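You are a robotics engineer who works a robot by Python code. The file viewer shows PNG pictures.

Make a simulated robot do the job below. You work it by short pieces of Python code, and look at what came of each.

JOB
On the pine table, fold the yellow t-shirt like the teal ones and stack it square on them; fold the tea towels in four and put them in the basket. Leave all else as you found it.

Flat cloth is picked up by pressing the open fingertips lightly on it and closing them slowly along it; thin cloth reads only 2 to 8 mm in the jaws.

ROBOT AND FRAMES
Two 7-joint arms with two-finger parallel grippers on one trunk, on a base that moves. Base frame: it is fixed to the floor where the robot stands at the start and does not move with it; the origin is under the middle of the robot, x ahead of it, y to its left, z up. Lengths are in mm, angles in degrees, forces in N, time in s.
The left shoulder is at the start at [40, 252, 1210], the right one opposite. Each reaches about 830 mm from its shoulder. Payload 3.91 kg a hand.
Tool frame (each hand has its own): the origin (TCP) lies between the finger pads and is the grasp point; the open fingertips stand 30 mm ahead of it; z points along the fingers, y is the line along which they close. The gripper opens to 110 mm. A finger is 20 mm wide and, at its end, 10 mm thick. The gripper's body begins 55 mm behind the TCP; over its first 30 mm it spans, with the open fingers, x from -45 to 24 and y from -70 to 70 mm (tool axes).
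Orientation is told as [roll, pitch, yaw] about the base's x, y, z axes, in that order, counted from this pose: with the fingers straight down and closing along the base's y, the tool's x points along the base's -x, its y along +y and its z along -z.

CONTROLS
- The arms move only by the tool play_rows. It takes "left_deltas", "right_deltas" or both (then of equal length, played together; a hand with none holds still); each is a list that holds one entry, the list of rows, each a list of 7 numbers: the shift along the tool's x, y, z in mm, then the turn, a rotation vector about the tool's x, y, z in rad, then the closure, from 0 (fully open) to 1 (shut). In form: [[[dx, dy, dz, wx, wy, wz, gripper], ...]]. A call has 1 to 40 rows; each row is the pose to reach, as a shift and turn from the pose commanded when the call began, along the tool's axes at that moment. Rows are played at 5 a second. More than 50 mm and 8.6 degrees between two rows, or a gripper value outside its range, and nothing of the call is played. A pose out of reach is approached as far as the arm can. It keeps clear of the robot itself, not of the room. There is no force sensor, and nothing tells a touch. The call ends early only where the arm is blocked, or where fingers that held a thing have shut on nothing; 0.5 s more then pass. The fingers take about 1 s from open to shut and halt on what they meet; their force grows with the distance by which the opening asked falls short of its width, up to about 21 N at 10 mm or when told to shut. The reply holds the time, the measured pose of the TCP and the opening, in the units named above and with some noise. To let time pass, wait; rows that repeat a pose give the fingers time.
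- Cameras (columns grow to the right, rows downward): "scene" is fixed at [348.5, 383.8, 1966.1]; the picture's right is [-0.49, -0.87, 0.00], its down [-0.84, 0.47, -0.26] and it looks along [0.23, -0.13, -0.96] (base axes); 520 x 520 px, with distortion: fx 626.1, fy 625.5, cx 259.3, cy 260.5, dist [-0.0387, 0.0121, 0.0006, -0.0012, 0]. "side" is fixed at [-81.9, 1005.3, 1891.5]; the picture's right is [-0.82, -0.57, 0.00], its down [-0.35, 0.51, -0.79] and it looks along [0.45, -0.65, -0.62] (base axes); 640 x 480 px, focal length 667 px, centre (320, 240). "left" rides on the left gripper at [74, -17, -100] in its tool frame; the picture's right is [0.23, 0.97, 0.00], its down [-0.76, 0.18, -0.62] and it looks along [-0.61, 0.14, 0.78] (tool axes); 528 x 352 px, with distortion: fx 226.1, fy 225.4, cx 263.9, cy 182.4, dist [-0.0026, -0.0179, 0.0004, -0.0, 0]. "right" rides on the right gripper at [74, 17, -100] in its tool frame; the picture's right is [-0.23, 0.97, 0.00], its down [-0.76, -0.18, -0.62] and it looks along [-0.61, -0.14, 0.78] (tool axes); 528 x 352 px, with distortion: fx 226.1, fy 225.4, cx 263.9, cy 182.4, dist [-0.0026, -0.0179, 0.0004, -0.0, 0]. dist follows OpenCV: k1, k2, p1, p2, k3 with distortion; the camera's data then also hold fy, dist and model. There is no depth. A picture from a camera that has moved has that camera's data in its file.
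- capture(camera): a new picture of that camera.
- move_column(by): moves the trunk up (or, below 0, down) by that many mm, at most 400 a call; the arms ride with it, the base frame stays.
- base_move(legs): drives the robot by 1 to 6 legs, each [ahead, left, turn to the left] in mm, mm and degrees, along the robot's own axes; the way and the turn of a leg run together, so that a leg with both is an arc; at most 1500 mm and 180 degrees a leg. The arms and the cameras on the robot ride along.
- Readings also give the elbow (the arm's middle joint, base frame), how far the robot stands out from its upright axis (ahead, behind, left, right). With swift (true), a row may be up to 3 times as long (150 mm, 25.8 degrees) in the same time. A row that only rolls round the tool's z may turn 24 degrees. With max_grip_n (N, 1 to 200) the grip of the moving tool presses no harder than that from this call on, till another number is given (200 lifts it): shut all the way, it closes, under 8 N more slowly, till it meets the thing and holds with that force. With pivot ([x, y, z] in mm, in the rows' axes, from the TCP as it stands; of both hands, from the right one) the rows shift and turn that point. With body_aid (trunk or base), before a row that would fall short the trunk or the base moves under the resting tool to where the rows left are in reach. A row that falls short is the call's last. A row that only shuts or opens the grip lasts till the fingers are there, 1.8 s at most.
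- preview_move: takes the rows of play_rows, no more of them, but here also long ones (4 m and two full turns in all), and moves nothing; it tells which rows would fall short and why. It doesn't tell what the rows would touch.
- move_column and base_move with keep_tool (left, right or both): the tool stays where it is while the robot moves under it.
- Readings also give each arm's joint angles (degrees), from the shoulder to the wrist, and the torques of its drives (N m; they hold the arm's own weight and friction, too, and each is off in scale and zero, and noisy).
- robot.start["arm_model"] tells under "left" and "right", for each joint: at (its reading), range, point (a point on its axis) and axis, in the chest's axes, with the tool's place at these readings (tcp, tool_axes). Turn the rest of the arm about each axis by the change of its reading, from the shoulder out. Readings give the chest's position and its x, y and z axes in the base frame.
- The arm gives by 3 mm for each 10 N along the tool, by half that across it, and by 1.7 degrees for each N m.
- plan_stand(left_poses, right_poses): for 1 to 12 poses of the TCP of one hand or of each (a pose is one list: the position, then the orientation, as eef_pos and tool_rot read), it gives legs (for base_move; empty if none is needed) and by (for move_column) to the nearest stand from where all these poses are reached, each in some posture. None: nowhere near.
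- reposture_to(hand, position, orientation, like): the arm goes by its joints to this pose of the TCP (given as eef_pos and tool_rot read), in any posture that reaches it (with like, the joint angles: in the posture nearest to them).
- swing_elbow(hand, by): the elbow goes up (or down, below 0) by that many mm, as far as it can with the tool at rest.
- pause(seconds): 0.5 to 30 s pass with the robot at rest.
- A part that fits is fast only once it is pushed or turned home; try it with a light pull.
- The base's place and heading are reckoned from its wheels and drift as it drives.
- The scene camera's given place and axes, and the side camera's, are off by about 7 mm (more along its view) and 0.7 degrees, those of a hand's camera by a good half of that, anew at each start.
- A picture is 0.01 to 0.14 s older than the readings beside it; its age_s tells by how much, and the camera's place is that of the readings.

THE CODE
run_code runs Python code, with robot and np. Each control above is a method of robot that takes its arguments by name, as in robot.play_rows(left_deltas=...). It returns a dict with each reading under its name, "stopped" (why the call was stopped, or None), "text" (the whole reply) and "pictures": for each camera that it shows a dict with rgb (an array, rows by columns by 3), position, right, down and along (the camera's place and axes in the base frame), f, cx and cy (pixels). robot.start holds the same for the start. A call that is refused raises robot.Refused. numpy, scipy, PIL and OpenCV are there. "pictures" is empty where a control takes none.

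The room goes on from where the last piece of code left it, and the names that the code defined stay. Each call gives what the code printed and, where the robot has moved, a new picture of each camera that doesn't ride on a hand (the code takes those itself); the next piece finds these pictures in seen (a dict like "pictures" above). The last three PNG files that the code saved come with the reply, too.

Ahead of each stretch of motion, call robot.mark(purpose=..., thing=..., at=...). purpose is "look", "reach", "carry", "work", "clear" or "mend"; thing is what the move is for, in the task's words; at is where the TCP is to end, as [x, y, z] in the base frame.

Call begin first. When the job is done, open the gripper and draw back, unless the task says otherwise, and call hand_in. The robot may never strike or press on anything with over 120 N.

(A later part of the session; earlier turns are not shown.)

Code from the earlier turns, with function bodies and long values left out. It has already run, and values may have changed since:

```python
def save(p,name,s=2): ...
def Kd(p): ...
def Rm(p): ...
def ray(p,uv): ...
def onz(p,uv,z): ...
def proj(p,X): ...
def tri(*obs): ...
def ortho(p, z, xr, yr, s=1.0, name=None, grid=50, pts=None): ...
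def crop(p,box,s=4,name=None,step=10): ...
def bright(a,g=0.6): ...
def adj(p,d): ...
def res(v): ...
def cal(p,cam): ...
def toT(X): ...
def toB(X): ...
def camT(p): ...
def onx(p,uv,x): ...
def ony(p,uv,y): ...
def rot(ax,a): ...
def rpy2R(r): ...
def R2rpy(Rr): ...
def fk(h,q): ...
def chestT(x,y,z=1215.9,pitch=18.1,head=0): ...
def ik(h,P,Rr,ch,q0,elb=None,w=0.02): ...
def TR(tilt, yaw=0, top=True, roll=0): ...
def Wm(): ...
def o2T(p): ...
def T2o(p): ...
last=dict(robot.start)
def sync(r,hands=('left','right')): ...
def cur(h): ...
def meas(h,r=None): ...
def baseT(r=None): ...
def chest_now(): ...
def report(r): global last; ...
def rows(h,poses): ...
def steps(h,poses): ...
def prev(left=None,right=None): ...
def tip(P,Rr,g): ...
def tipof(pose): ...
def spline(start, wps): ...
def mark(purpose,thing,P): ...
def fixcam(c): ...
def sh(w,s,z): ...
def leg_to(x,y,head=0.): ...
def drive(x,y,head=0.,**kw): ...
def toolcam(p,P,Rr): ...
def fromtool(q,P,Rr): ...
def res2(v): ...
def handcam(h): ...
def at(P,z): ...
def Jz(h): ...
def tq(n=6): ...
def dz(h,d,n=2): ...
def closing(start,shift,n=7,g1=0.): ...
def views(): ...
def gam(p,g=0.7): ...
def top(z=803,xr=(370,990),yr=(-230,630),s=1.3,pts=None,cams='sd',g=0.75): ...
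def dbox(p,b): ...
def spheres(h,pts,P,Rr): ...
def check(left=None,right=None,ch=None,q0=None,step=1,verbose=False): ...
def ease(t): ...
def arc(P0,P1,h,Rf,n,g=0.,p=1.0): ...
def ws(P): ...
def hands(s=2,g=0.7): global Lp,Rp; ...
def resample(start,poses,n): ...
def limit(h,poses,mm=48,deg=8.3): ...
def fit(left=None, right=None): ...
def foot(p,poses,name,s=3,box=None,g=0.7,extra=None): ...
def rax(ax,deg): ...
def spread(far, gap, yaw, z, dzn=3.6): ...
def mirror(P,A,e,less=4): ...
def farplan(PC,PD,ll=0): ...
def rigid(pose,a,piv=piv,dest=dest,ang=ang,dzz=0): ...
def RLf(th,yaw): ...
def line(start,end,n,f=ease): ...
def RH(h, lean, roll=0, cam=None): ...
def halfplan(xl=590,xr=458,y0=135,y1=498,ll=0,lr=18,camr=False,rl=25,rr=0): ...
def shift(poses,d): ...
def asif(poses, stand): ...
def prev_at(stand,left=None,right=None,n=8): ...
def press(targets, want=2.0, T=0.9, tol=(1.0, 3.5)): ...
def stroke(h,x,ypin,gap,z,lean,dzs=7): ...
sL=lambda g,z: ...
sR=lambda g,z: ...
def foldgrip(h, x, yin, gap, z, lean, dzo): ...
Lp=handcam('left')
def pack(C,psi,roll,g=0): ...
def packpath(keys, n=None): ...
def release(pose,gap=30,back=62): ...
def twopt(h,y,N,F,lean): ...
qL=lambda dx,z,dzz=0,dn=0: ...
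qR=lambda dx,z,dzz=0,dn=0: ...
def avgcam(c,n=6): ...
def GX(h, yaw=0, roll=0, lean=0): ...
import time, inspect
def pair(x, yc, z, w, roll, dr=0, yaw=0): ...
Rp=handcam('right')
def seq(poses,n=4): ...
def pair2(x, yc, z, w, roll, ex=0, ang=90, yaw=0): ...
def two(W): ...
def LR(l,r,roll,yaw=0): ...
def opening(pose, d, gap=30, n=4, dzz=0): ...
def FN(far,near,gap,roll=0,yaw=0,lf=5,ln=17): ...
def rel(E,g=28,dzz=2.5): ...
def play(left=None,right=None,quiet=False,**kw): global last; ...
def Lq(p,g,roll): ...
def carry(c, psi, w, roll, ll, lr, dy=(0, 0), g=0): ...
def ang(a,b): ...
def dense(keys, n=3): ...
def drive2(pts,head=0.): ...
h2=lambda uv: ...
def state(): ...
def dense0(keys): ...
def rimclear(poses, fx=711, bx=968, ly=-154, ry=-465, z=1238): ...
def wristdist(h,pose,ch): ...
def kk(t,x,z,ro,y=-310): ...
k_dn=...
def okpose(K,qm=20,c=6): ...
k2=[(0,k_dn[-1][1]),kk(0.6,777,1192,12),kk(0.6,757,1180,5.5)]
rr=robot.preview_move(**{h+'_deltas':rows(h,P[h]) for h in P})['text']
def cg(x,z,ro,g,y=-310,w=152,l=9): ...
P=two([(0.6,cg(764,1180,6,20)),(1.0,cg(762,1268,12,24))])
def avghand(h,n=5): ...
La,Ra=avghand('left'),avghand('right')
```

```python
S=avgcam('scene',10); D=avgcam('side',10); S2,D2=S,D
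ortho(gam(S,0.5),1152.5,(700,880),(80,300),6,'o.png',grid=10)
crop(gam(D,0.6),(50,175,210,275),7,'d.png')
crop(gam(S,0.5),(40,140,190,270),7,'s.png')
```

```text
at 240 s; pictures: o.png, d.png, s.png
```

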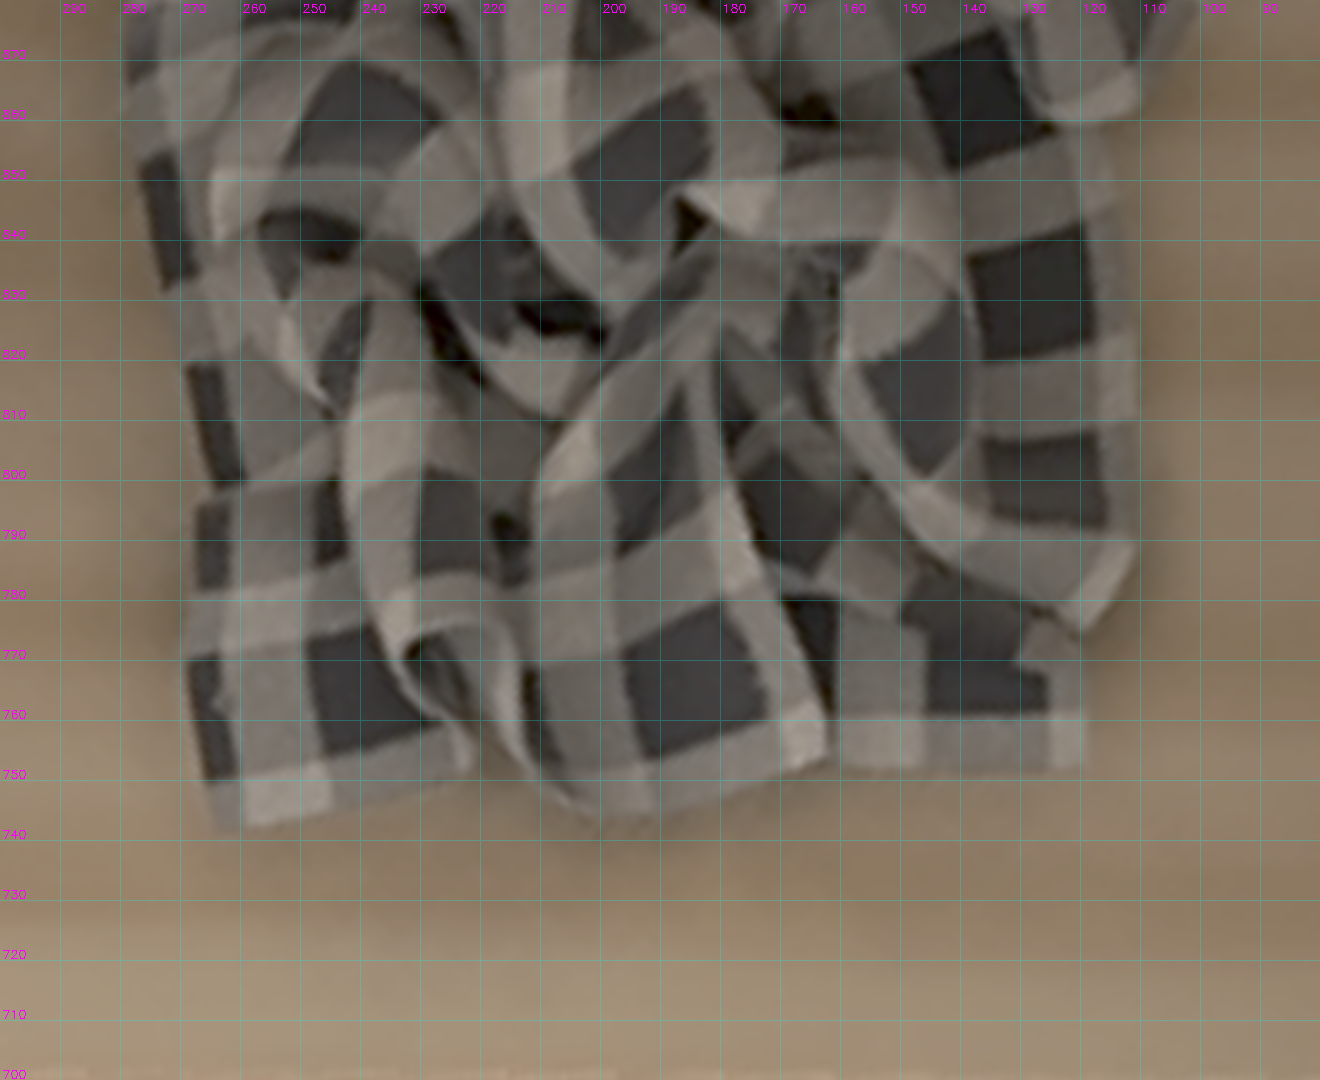

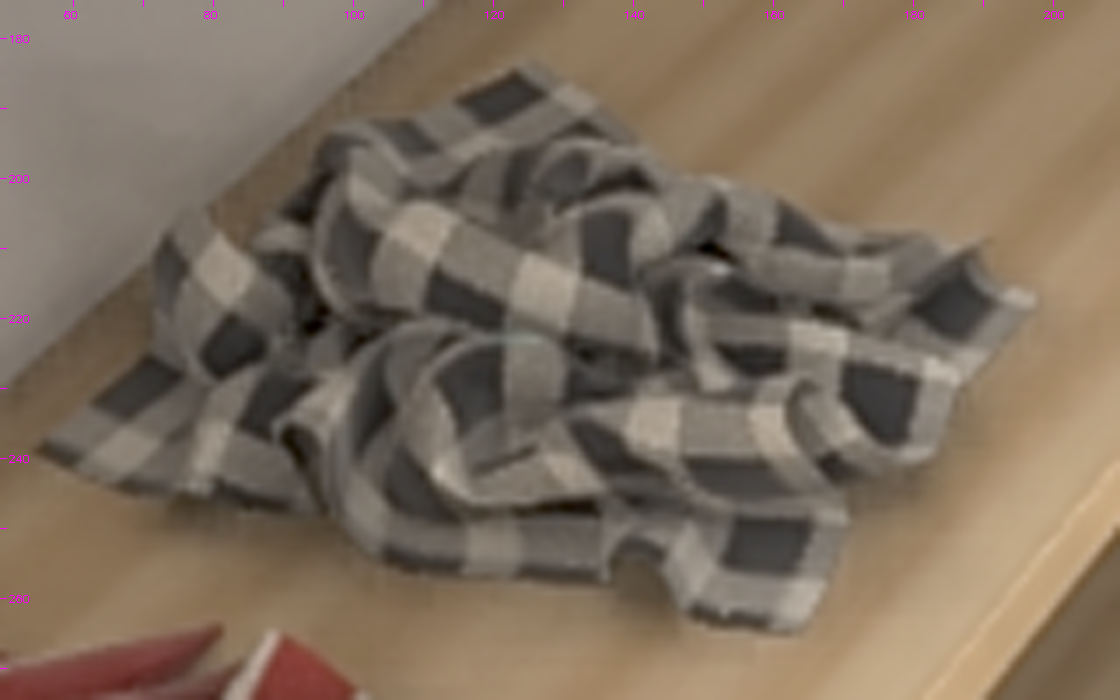

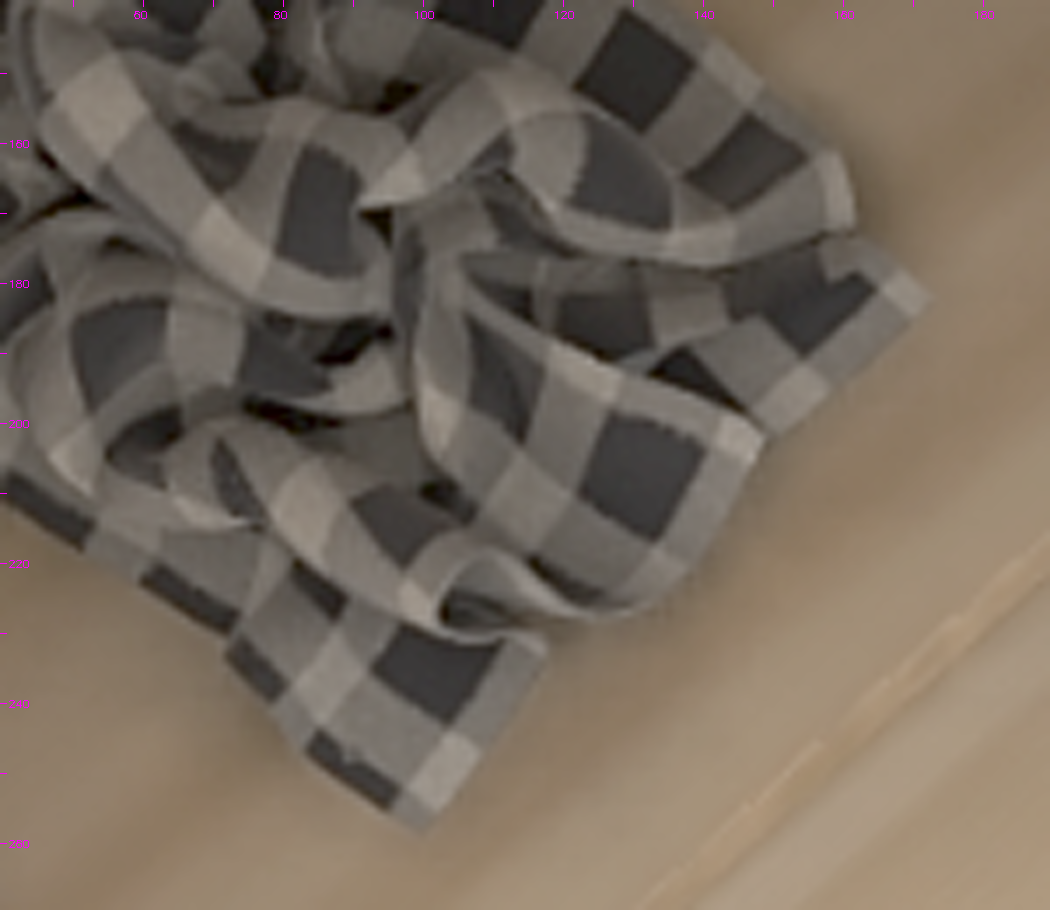

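```python
HL=tip((759,255,1188),GX('left',11,0,4),32); HR=tip((766,134,1188),GX('right',0,0,4),30)
bT=baseT(); off=np.array([182-bT[0],200-bT[1],0])
TL=tip(np.array([690,262,1262])-off,GX('left',8,8,5),32); TRr=tip(np.array([694,128,1262])-off,GX('right',0,8,5),30)
P=two([(0.6,cg(735,1272,14,27,w=148,l=8)),(1.0,(TL,TRr))]); o=check(**P); print(rimclear(P['left']),rimclear(P['right']))
a=[tip(tipof(TL)+off,TL[1],32),HL,tip(at(tipof(HL),1148),HL[1],32)]; b=[tip(tipof(TRr)+off,TRr[1],30),HR,tip(at(tipof(HR),1148),HR[1],30)]
o2=check(seq(a),seq(b),ch=chestT(182,200),q0={'left':o['qleft'],'right':o['qright']}); prev(**P)
```

```text
left ikerr 89.3 {'shelf': (179, 'body', 0), 'upper': (-3, 'wrist', 6), 'wall': (167, 'body', 0), 'table': (415, 'upper', 7), 'basket': (88, 'body', 0)} qmin [ 134.  -19. -147.    2.   91. -115.  -74.] qmax [ 139.  -12.  -79.    2.  159. -101.  -60.]
right ikerr 0.0 {'shelf': (179, 'body', 0), 'upper': (25, 'wrist', 1), 'wall': (167, 'body', 0), 'table': (478, 'upper', 0), 'basket': (88, 'body', 0)} qmin [ 128.   -0.  -75.   26.   89. -110.  -61.] qmax [ 130.   18.  -71.   77.   99. -102.  -26.]
arm-arm (43, 'fore', 'wrist', 7)
(17, 'finger', 1) (17, 'finger', 1)
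left ikerr 86.3 {'shelf': (70, 'body', 8), 'upper': (-7, 'wrist', 0), 'wall': (120, 'wrist', 8), 'table': (378, 'upper', 8), 'basket': (355, 'body', 8)} qmin [ 125.  -19. -147.    2.  156. -115.  -60.] qmax [ 139.  -17. -147.    2.  159. -107.  -59.]
right ikerr 0.0 {'shelf': (70, 'body', 8), 'upper': (36, 'wrist', 0), 'wall': (133, 'body', 4), 'table': (376, 'upper', 8), 'basket': (101, 'fore', 8)} qmin [ 118.    7.  -77.   51.   94. -110.  -44.] qmax [ 128.   17.  -71.   76.   99. -104.  -27.]
arm-arm (31, 'wrist', 'wrist', 4)
left rows 8 max step [31.4  3. ]
right rows 8 max step [30.1  1.8]
every row is in reach
at 240 s; pictures: scene, side
```

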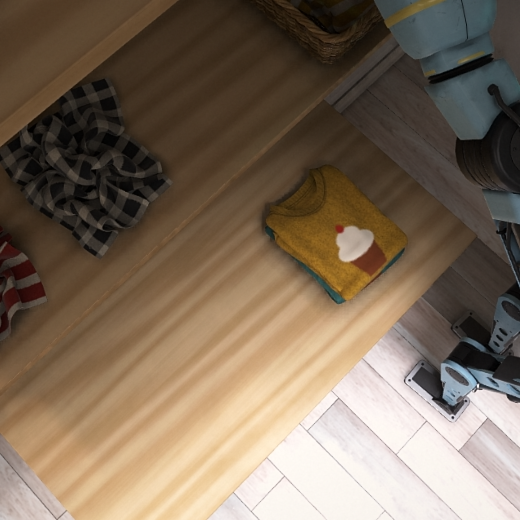

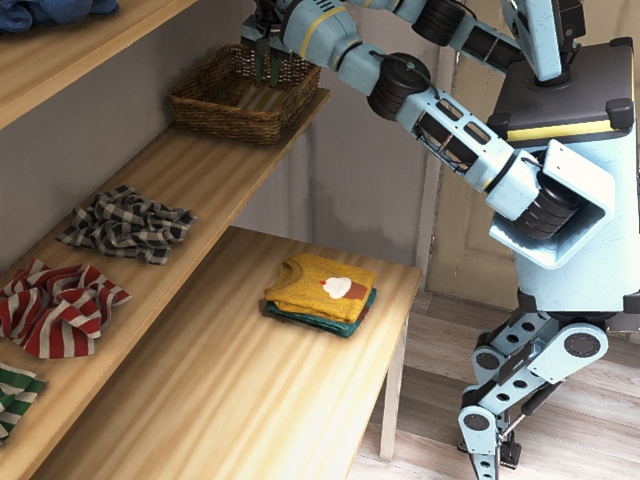

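```python
q0={'left':[131,-2,-77,30,90,-101,-63],'right':last['right_joint angles']}
o=check(**P,q0=q0); o2=check(seq(a),seq(b),ch=chestT(182,200),q0={'left':o['qleft'],'right':o['qright']})
mark('clear','tea towel (yellow stripes)',[615,-312,1292]); r=play(**P)
mark('reach','tea towel (black check)',[688,195,1292]); r=drive2([(112,-150),(182,200)]); hands(2,0.6)
```

```text
left ikerr 0.0 {'shelf': (179, 'body', 0), 'upper': (25, 'wrist', 1), 'wall': (167, 'body', 0), 'table': (412, 'upper', 7), 'basket': (88, 'body', 0)} qmin [ 129.   -2.  -77.   24.   90. -109.  -62.] qmax [ 131.   16.  -74.   77.  100. -101.  -17.]
right ikerr 0.0 {'shelf': (179, 'body', 0), 'upper': (25, 'wrist', 1), 'wall': (167, 'body', 0), 'table': (478, 'upper', 0), 'basket': (88, 'body', 0)} qmin [ 128.   -0.  -75.   26.   89. -110.  -61.] qmax [ 130.   18.  -71.   77.   99. -102.  -26.]
arm-arm (50, 'body', 'body', 7)
left ikerr 0.0 {'shelf': (70, 'body', 8), 'upper': (39, 'wrist', 0), 'wall': (140, 'body', 4), 'table': (378, 'upper', 8), 'basket': (355, 'body', 8)} qmin [ 119.    7.  -80.   53.   95. -109.  -30.] qmax [ 130.   16.  -74.   76.  100. -103.  -18.]
right ikerr 0.0 {'shelf': (70, 'body', 8), 'upper': (36, 'wrist', 0), 'wall': (133, 'body', 4), 'table': (376, 'upper', 8), 'basket': (101, 'fore', 8)} qmin [ 118.    7.  -77.   51.   94. -110.  -44.] qmax [ 128.   17.  -71.   76.   99. -104.  -27.]
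arm-arm (33, 'body', 'body', 4)
t 242.5 stopped None base [ 1.090e+02 -3.067e+02 -2.000e-01] chest z 1217.0
  left tip [ 616.9 -244.7 1262.1] err [-0.1 -0.   0.1] ang 0.1 gap 30.3 elb [ 441.   18. 1363.] q [ 135   17  -82   77  106 -103  -19] tq [16.68, 0.39, 6.09, -2.32, -0.11, 0.1, 0.06]
  right tip [ 620.5 -379.1 1261.5] err [-0.5 -0.4 -0.5] ang 0.1 gap 28.9 elb [ 441. -639. 1357.] q [ 134   19  -81   77  106 -103  -28] tq [15.95, 0.38, 8.25, -1.47, -0.04, -0.09, -0.34]
[[2.500e+00 1.567e+02 0.000e+00]
 [6.940e+01 3.501e+02 2.000e-01]]
t 248.2 stopped None base [181.2 202.8   0.6] chest z 1216.9
  left tip [ 687.7  272.  1261.6] err [0. 0. 0.] ang 0.0 gap 30.3 elb [ 508.  531. 1362.] q [ 135   17  -82   77  106 -103  -19] tq [17.1, 1.02, 6.2, -1.99, -0.12, 0.15, 0.09]
  right tip [ 693.5  137.3 1261.9] err [0. 0. 0.] ang 0.0 gap 28.9 elb [ 517. -125. 1357.] q [ 134   19  -81   77  106 -103  -28] tq [16.34, 0.76, 8.24, -1.19, -0.07, -0.05, -0.29]
at 248 s; pictures: scene, side, l.png, r.png
```

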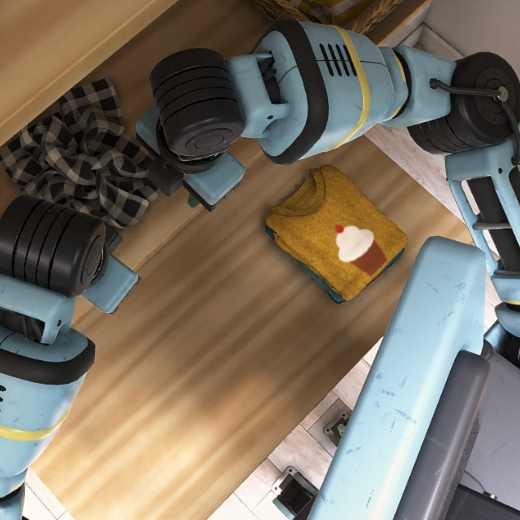

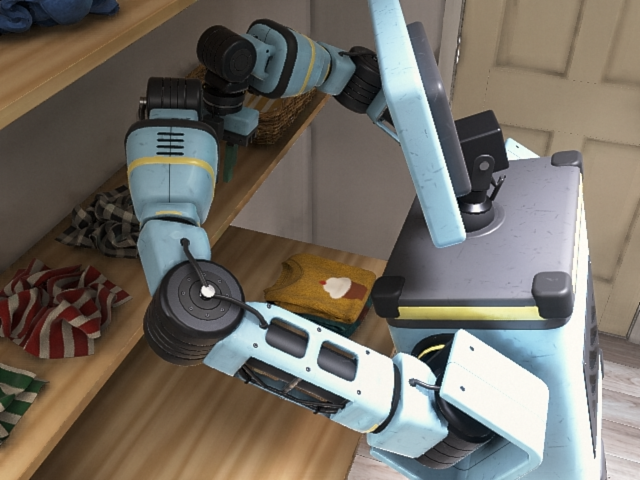

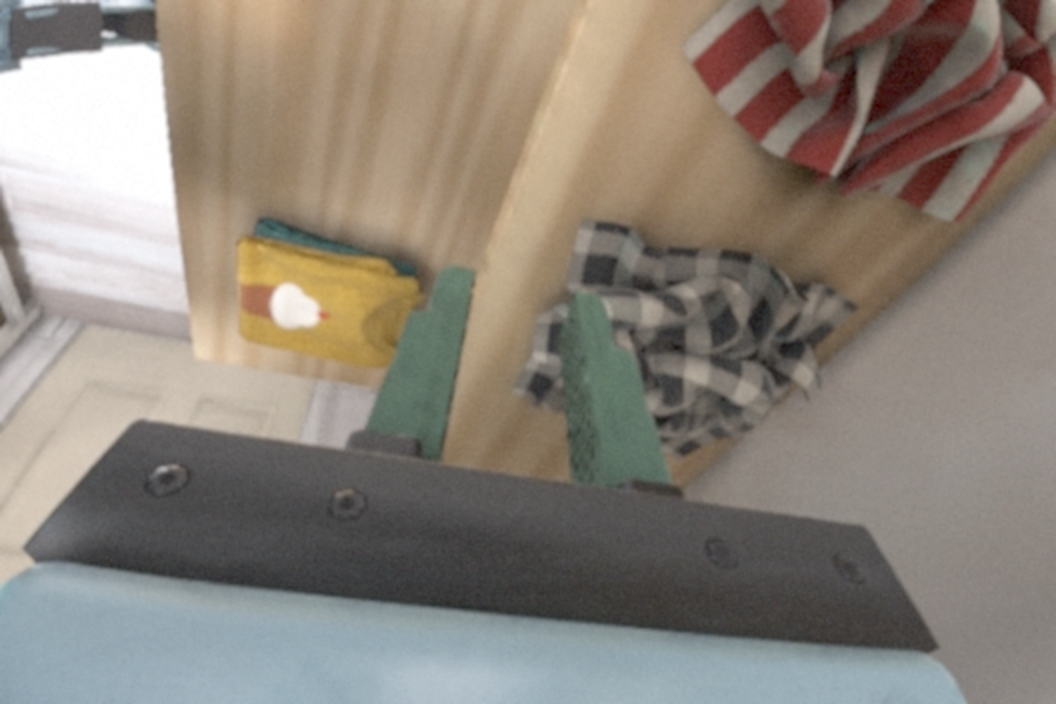

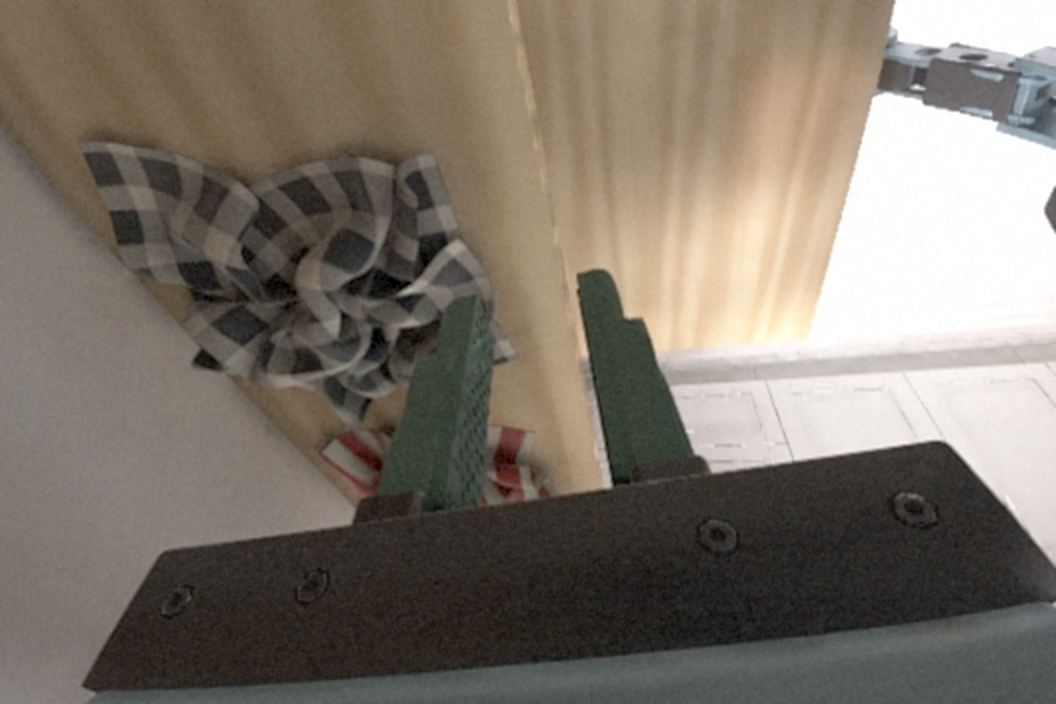

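```python
La,Ra=avghand('left'),avghand('right')
print('L corner',onz(La,h2((581,219)),1152.5).round(1),tri((La,h2((581,219))),(Ra,h2((516,358)))))
print('R corner',onz(Ra,h2((432,152)),1152.5).round(1),tri((La,h2((514,389))),(Ra,h2((432,152)))))
crop(gam(Ra,0.6),(150,62,260,160),9,'r.png'); crop(gam(La,0.6),(250,100,370,210),8,'l.png')
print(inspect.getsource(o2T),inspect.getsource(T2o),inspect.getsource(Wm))
```

```text
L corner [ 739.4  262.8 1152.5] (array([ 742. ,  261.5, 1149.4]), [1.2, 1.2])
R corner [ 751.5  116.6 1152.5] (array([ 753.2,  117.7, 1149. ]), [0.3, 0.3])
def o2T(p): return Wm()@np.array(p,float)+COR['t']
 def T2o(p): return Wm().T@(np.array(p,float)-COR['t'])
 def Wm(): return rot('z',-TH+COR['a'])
at 248 s; pictures: r.png, l.png
```

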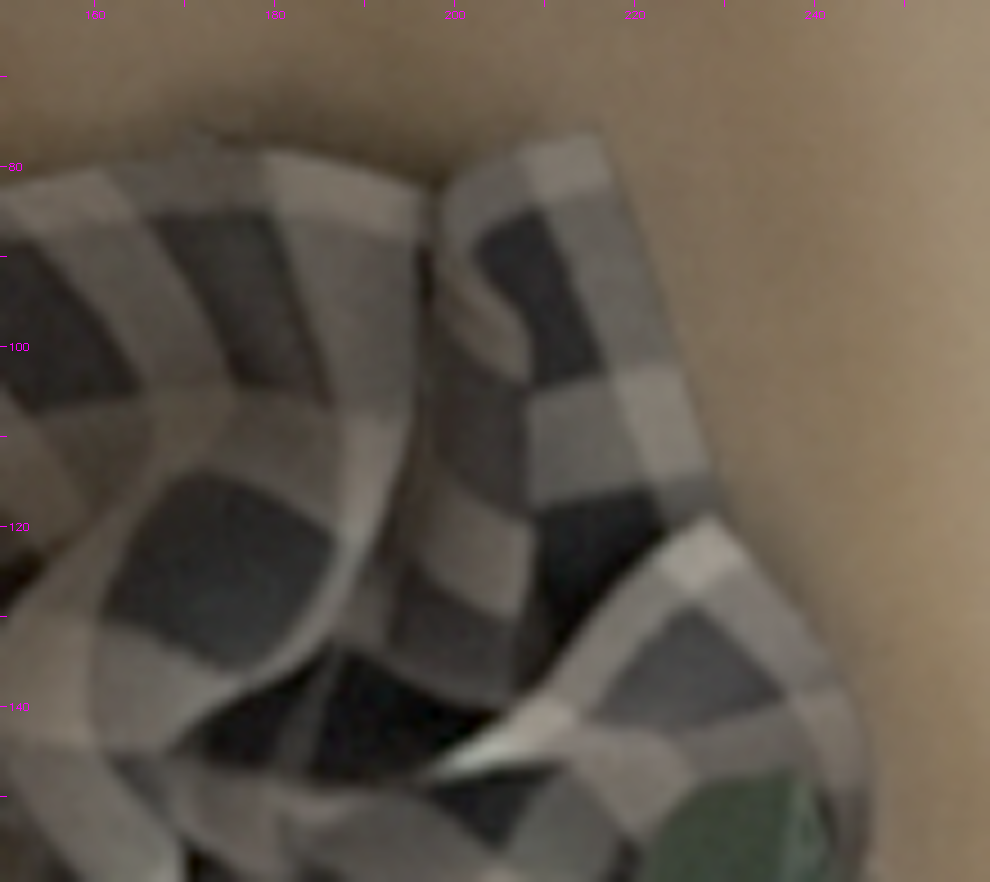

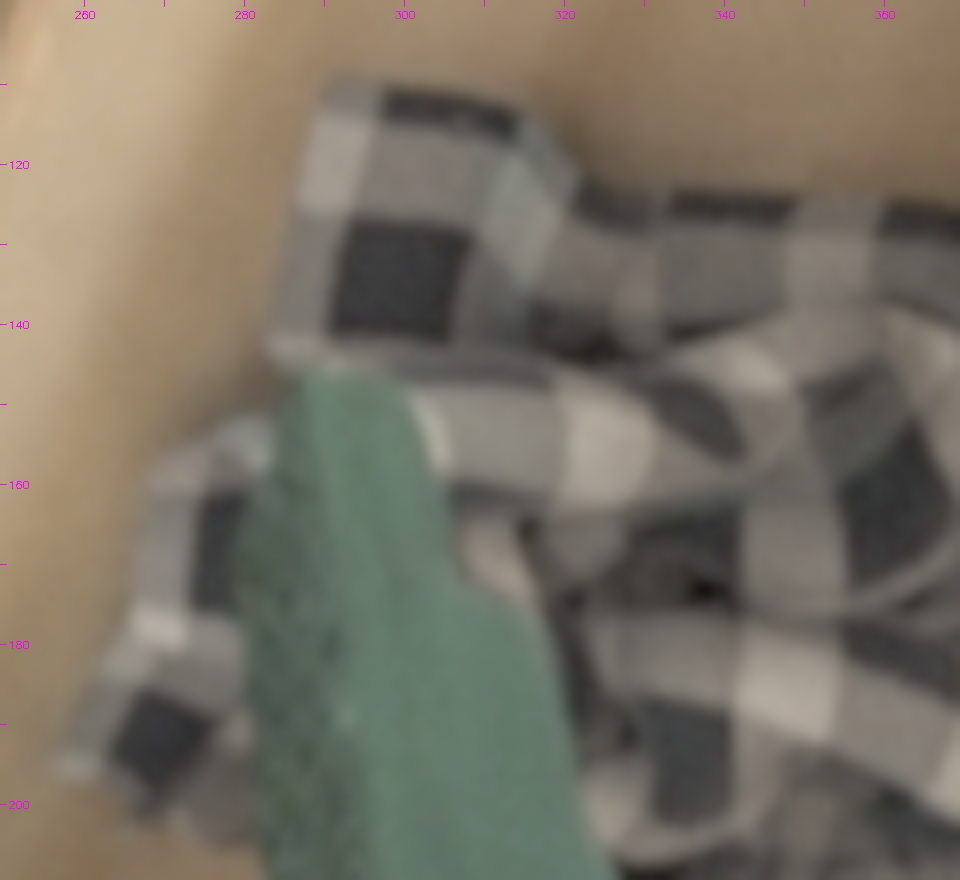

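```python
RL_=GX('left',11,0,3); RR_=GX('right',0,0,3)
gl=np.array([758.0,254.5,1147.3]); gr=np.array([738.0,131.0,1146.8])
W=[(1.2,(tip(at(gl,1182),RL_,32),tip(at(gr-[3,0,0],1182),RR_,30))),(0.8,(tip(gl,RL_,32),tip(gr,RR_,30)))]
P=two(W); o=check(**P)
mark('reach','tea towel (black check)',[750,193,1177]); r=play(**P); hands(2,0.6)
foot(Lp,[meas('left')],'l.png',s=5,box=(170,80,370,240),g=0.6); foot(Rp,[meas('right')],'r.png',s=5,box=(150,80,350,240),g=0.6)
```

```text
left ikerr 0.0 {'shelf': (70, 'body', 9), 'upper': (41, 'wrist', 0), 'wall': (141, 'body', 5), 'table': (382, 'upper', 9), 'basket': (352, 'body', 9)} qmin [ 123.    6.  -88.   53.  103. -103.  -31.] qmax [134.  17. -83.  76. 106. -99. -20.]
right ikerr 0.0 {'shelf': (69, 'body', 9), 'upper': (38, 'wrist', 0), 'wall': (161, 'body', 8), 'table': (380, 'upper', 9), 'basket': (99, 'fore', 9)} qmin [ 123.   15.  -87.   67.  103. -104.  -35.] qmax [133.  19. -81.  76. 106. -99. -28.]
arm-arm (33, 'body', 'body', 5)
t 250.6 stopped None base [181.2 202.9   0.6] chest z 1217.6
  left tip [ 757.1  254.1 1150.2] err [-1.2 -0.5  2.9] ang 0.5 gap 30.3 elb [ 540.  477. 1302.] q [123   8 -88  58 102 -99 -29] tq [16.64, 0.82, 3.96, -0.15, 0.22, -0.19, 0.15]
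  right tip [ 737.3  131.2 1149.7] err [-0.9  0.1  2.9] ang 0.5 gap 28.9 elb [ 543. -111. 1298.] q [123  17 -87  70 103 -99 -35] tq [15.59, 1.44, 6.91, 0.03, -0.09, -0.33, -0.28]
at 251 s; pictures: scene, side, l.png, r.png
```

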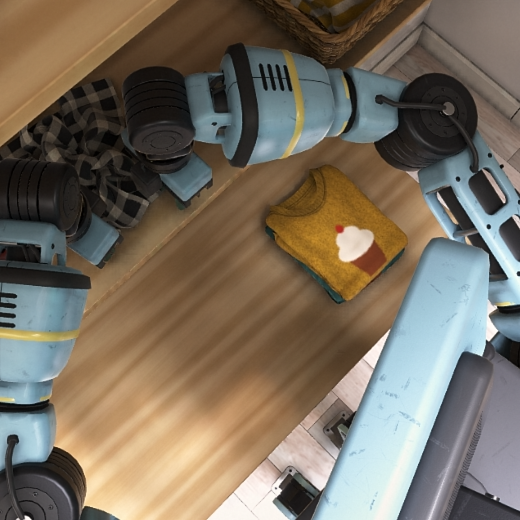

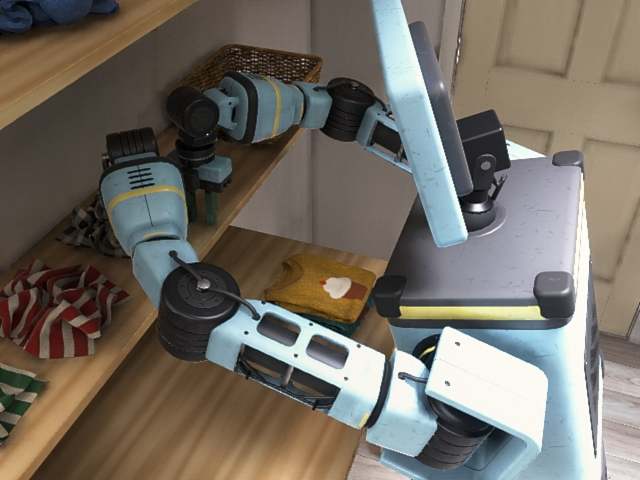

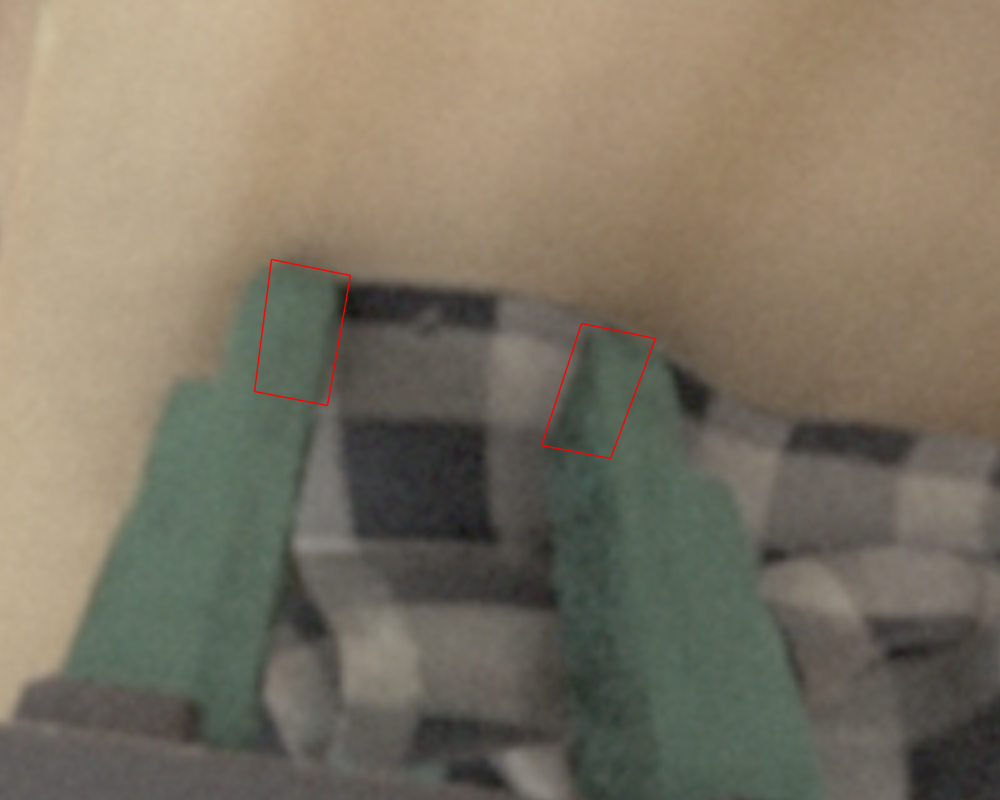

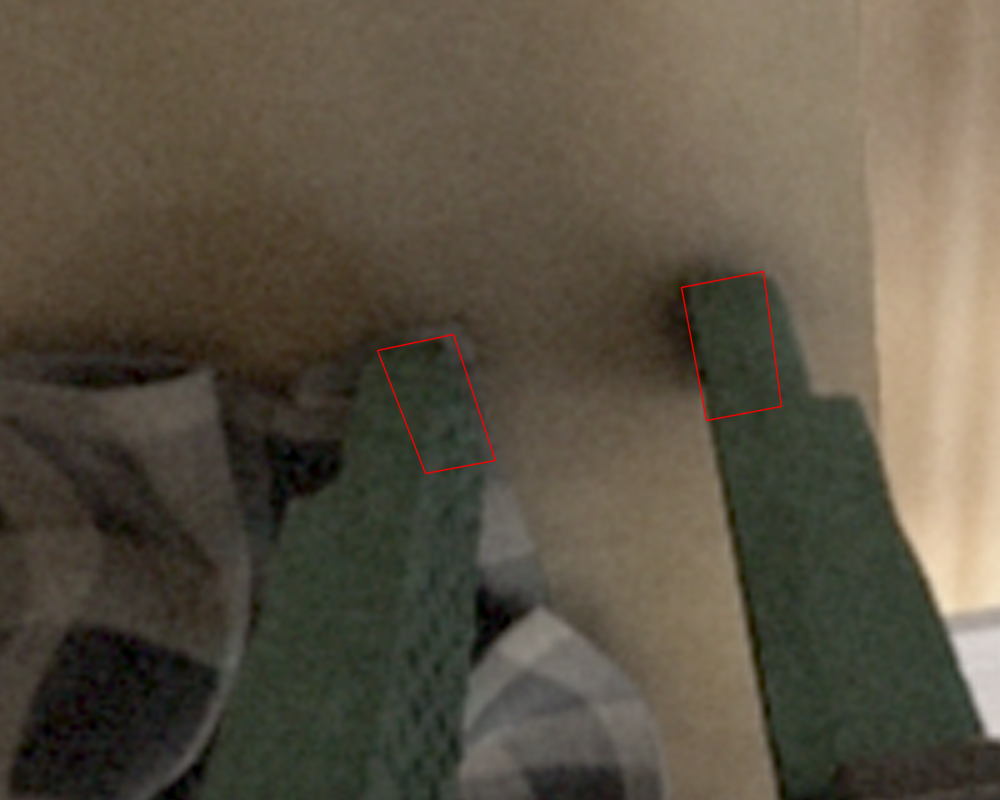

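```python
L0=cur('left'); R0_=cur('right'); inL=rot('z',11)@np.array([1,0,0.])
cl=closing(L0,inL*11+[0,0,0.3],7)
pr=line(R0_,tip(tipof(R0_)+[-37,0,0.8],R0_[1],30),7)
mark('work','tea towel (black check)',[701,131,1178]); r=play(left=cl+[cl[-1]],right=pr); hands(2,0.6)
crop(gam(Lp,0.6),(170,80,370,240),5,'l.png'); crop(gam(Rp,0.6),(110,80,330,240),5,'r.png')
```

```text
t 252.4 stopped None base [181.2 202.9   0.6] chest z 1217.3
  left tip [ 767.3  256.  1150.3] err [-1.6 -0.5  2.7] ang 0.1 gap 0.0 elb [ 541.  468. 1301.] q [123   6 -88  53 102 -99 -31] tq [16.91, 0.58, 3.65, -1.04, -0.33, 0.21, 0.04]
  right tip [ 701.   130.3 1149.5] err [-0.3 -0.9  1.8] ang 0.6 gap 29.2 elb [ 537. -135. 1297.] q [123  21 -85  81 104 -99 -27] tq [15.21, 0.16, 7.84, -0.17, 0.35, -0.37, -0.31]
at 252 s; pictures: scene, side, l.png, r.png
```

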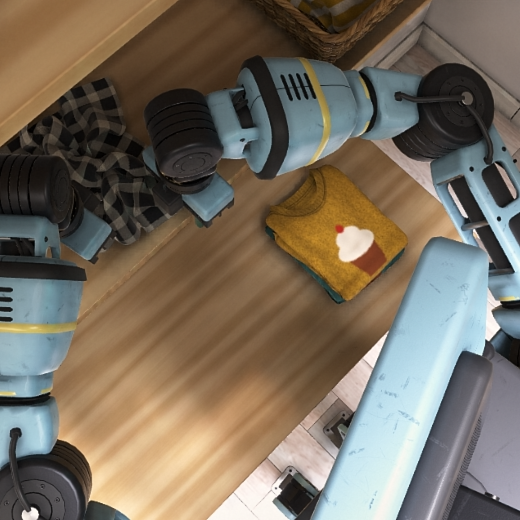

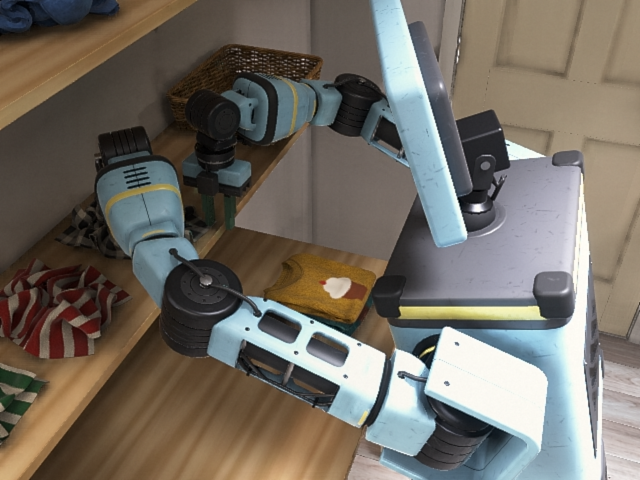

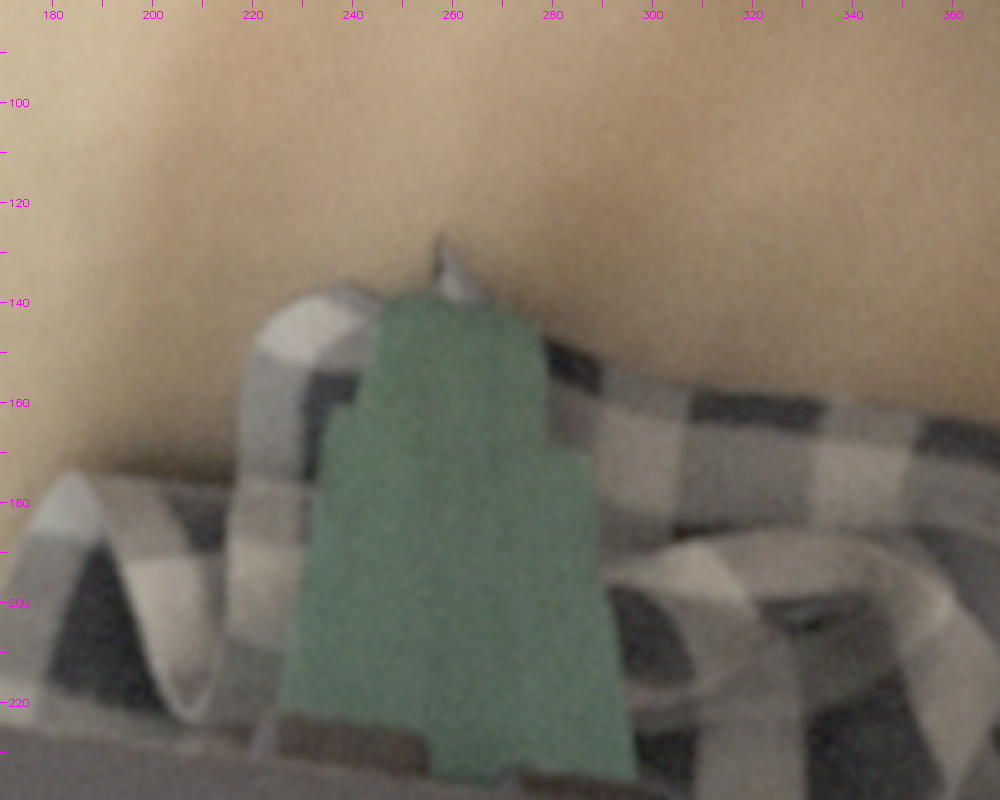

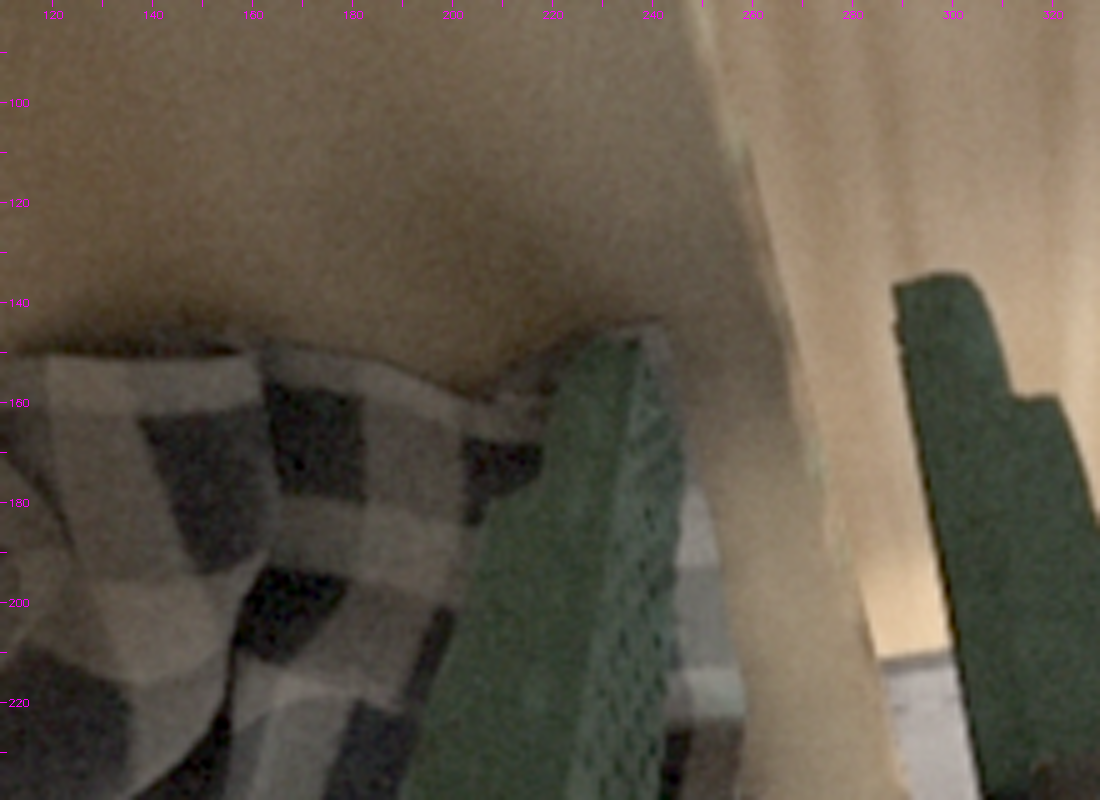

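```python
L0=cur('left'); R0_=cur('right')
pl=spline(L0,[(0.4,tip(tipof(L0)+[0,0,11],L0[1],6)),(0.8,tip((754,251,1163),L0[1],34))])
pr=spline(R0_,[(0.4,tip(tipof(R0_)+[0,0,12],R0_[1],30)),(0.8,tip((729,137,1165),R0_[1],34))])
mark('mend','tea towel (black check)',[742,194,1178]); r=play(**fit(pl,pr))
La,Ra=avghand('left'),avghand('right')
ortho(gam(La,0.55),1152,(700,820),(200,300),7,'l.png',grid=10); ortho(gam(Ra,0.55),1152,(690,810),(90,190),7,'r.png',grid=10)
```

```text
t 254.1 stopped None base [181.2 202.9   0.6] chest z 1216.6
  left tip [ 754.3  250.7 1163. ] err [ 0.2 -0.4  0. ] ang 0.2 gap 33.7 elb [ 539.  472. 1307.] q [ 124    7  -87   56  102 -101  -28] tq [20.57, 1.12, 5.92, -1.08, 0.07, -0.04, 0.12]
  right tip [ 728.9  136.6 1165. ] err [-0.2 -0.5  0. ] ang 0.1 gap 33.7 elb [ 541. -107. 1307.] q [ 125   16  -86   70  104 -101  -33] tq [18.44, 1.25, 8.75, -0.15, -0.04, -0.2, -0.25]
at 254 s; pictures: scene, side, l.png, r.png
```

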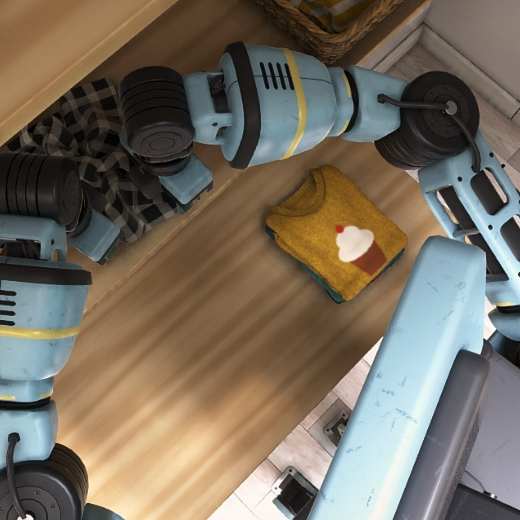

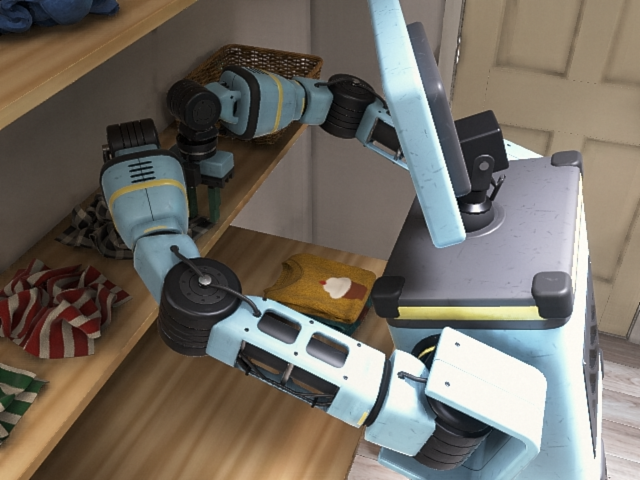

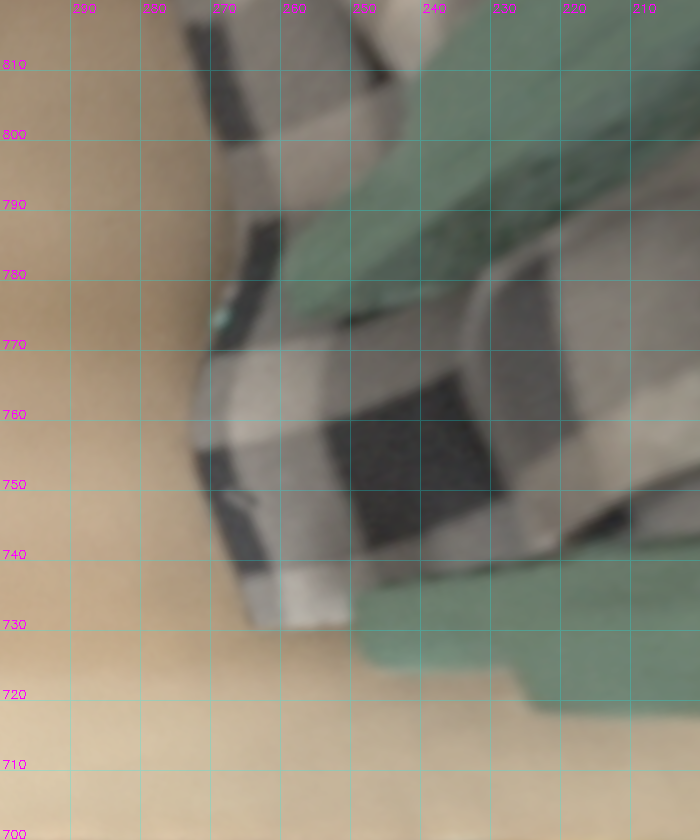

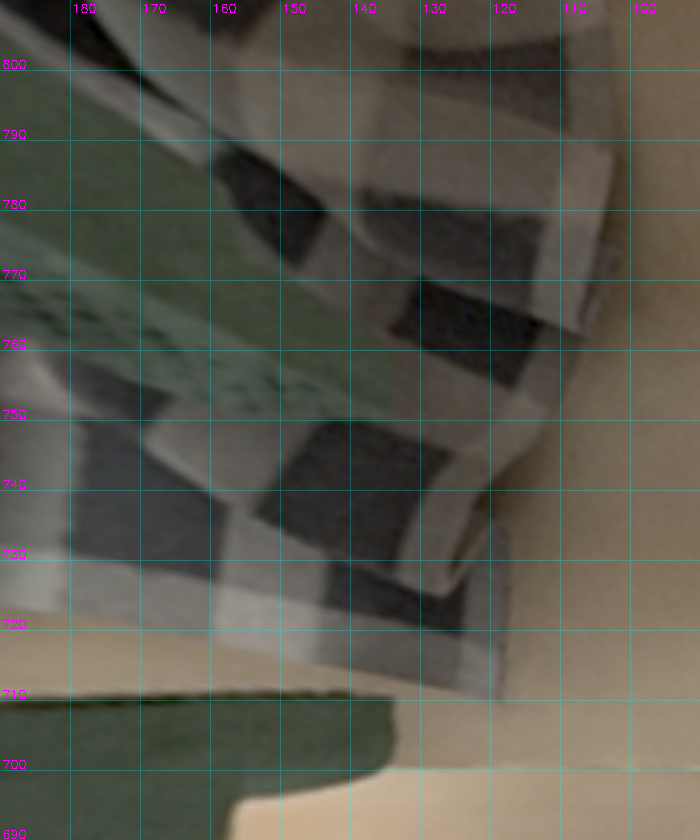

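```python
RL_=GX('left',9,1,3); gl=np.array([744.3,254.5,1147.0])
dR=rot('z',-10)@np.array([1,0,0.]); pin=np.array([718.0,133.0,0])
def spr(gap,roll,z): return tip(at(pin+dR*(gap/2+5),z),GX('right',-10,roll,3),gap)
pl=spline(cur('left'),[(0.6,tip(at(gl,1160),RL_,32)),(0.6,tip(gl,RL_,32))])
pr=spline(cur('right'),[(0.8,spr(10,6,1166)),(0.6,spr(10,6,1148.5))])
r=play(**fit(pl,pr)); hands(2,0.6)
foot(Lp,[meas('left')],'l.png',s=5,box=(170,80,370,240),g=0.6); foot(Rp,[meas('right')],'r.png',s=5,box=(150,80,350,240),g=0.6)
```

```text
t 255.9 stopped None base [181.3 202.8   0.6] chest z 1217.0
  left tip [ 743.8  254.1 1150.5] err [-0.7 -0.4  3.4] ang 0.4 gap 30.9 elb [ 539.  492. 1304.] q [124  10 -88  64 102 -98 -26] tq [16.48, 0.86, 4.39, -0.36, 0.13, -0.01, 0.12]
  right tip [ 727.4  130.9 1150.6] err [-0.6 -0.4  2.1] ang 0.3 gap 10.5 elb [ 536. -129. 1304.] q [124  20 -87  80  99 -96 -18] tq [15.67, 1.04, 8.01, -0.04, -0.12, -0.07, -0.25]
at 256 s; pictures: scene, side, l.png, r.png
```

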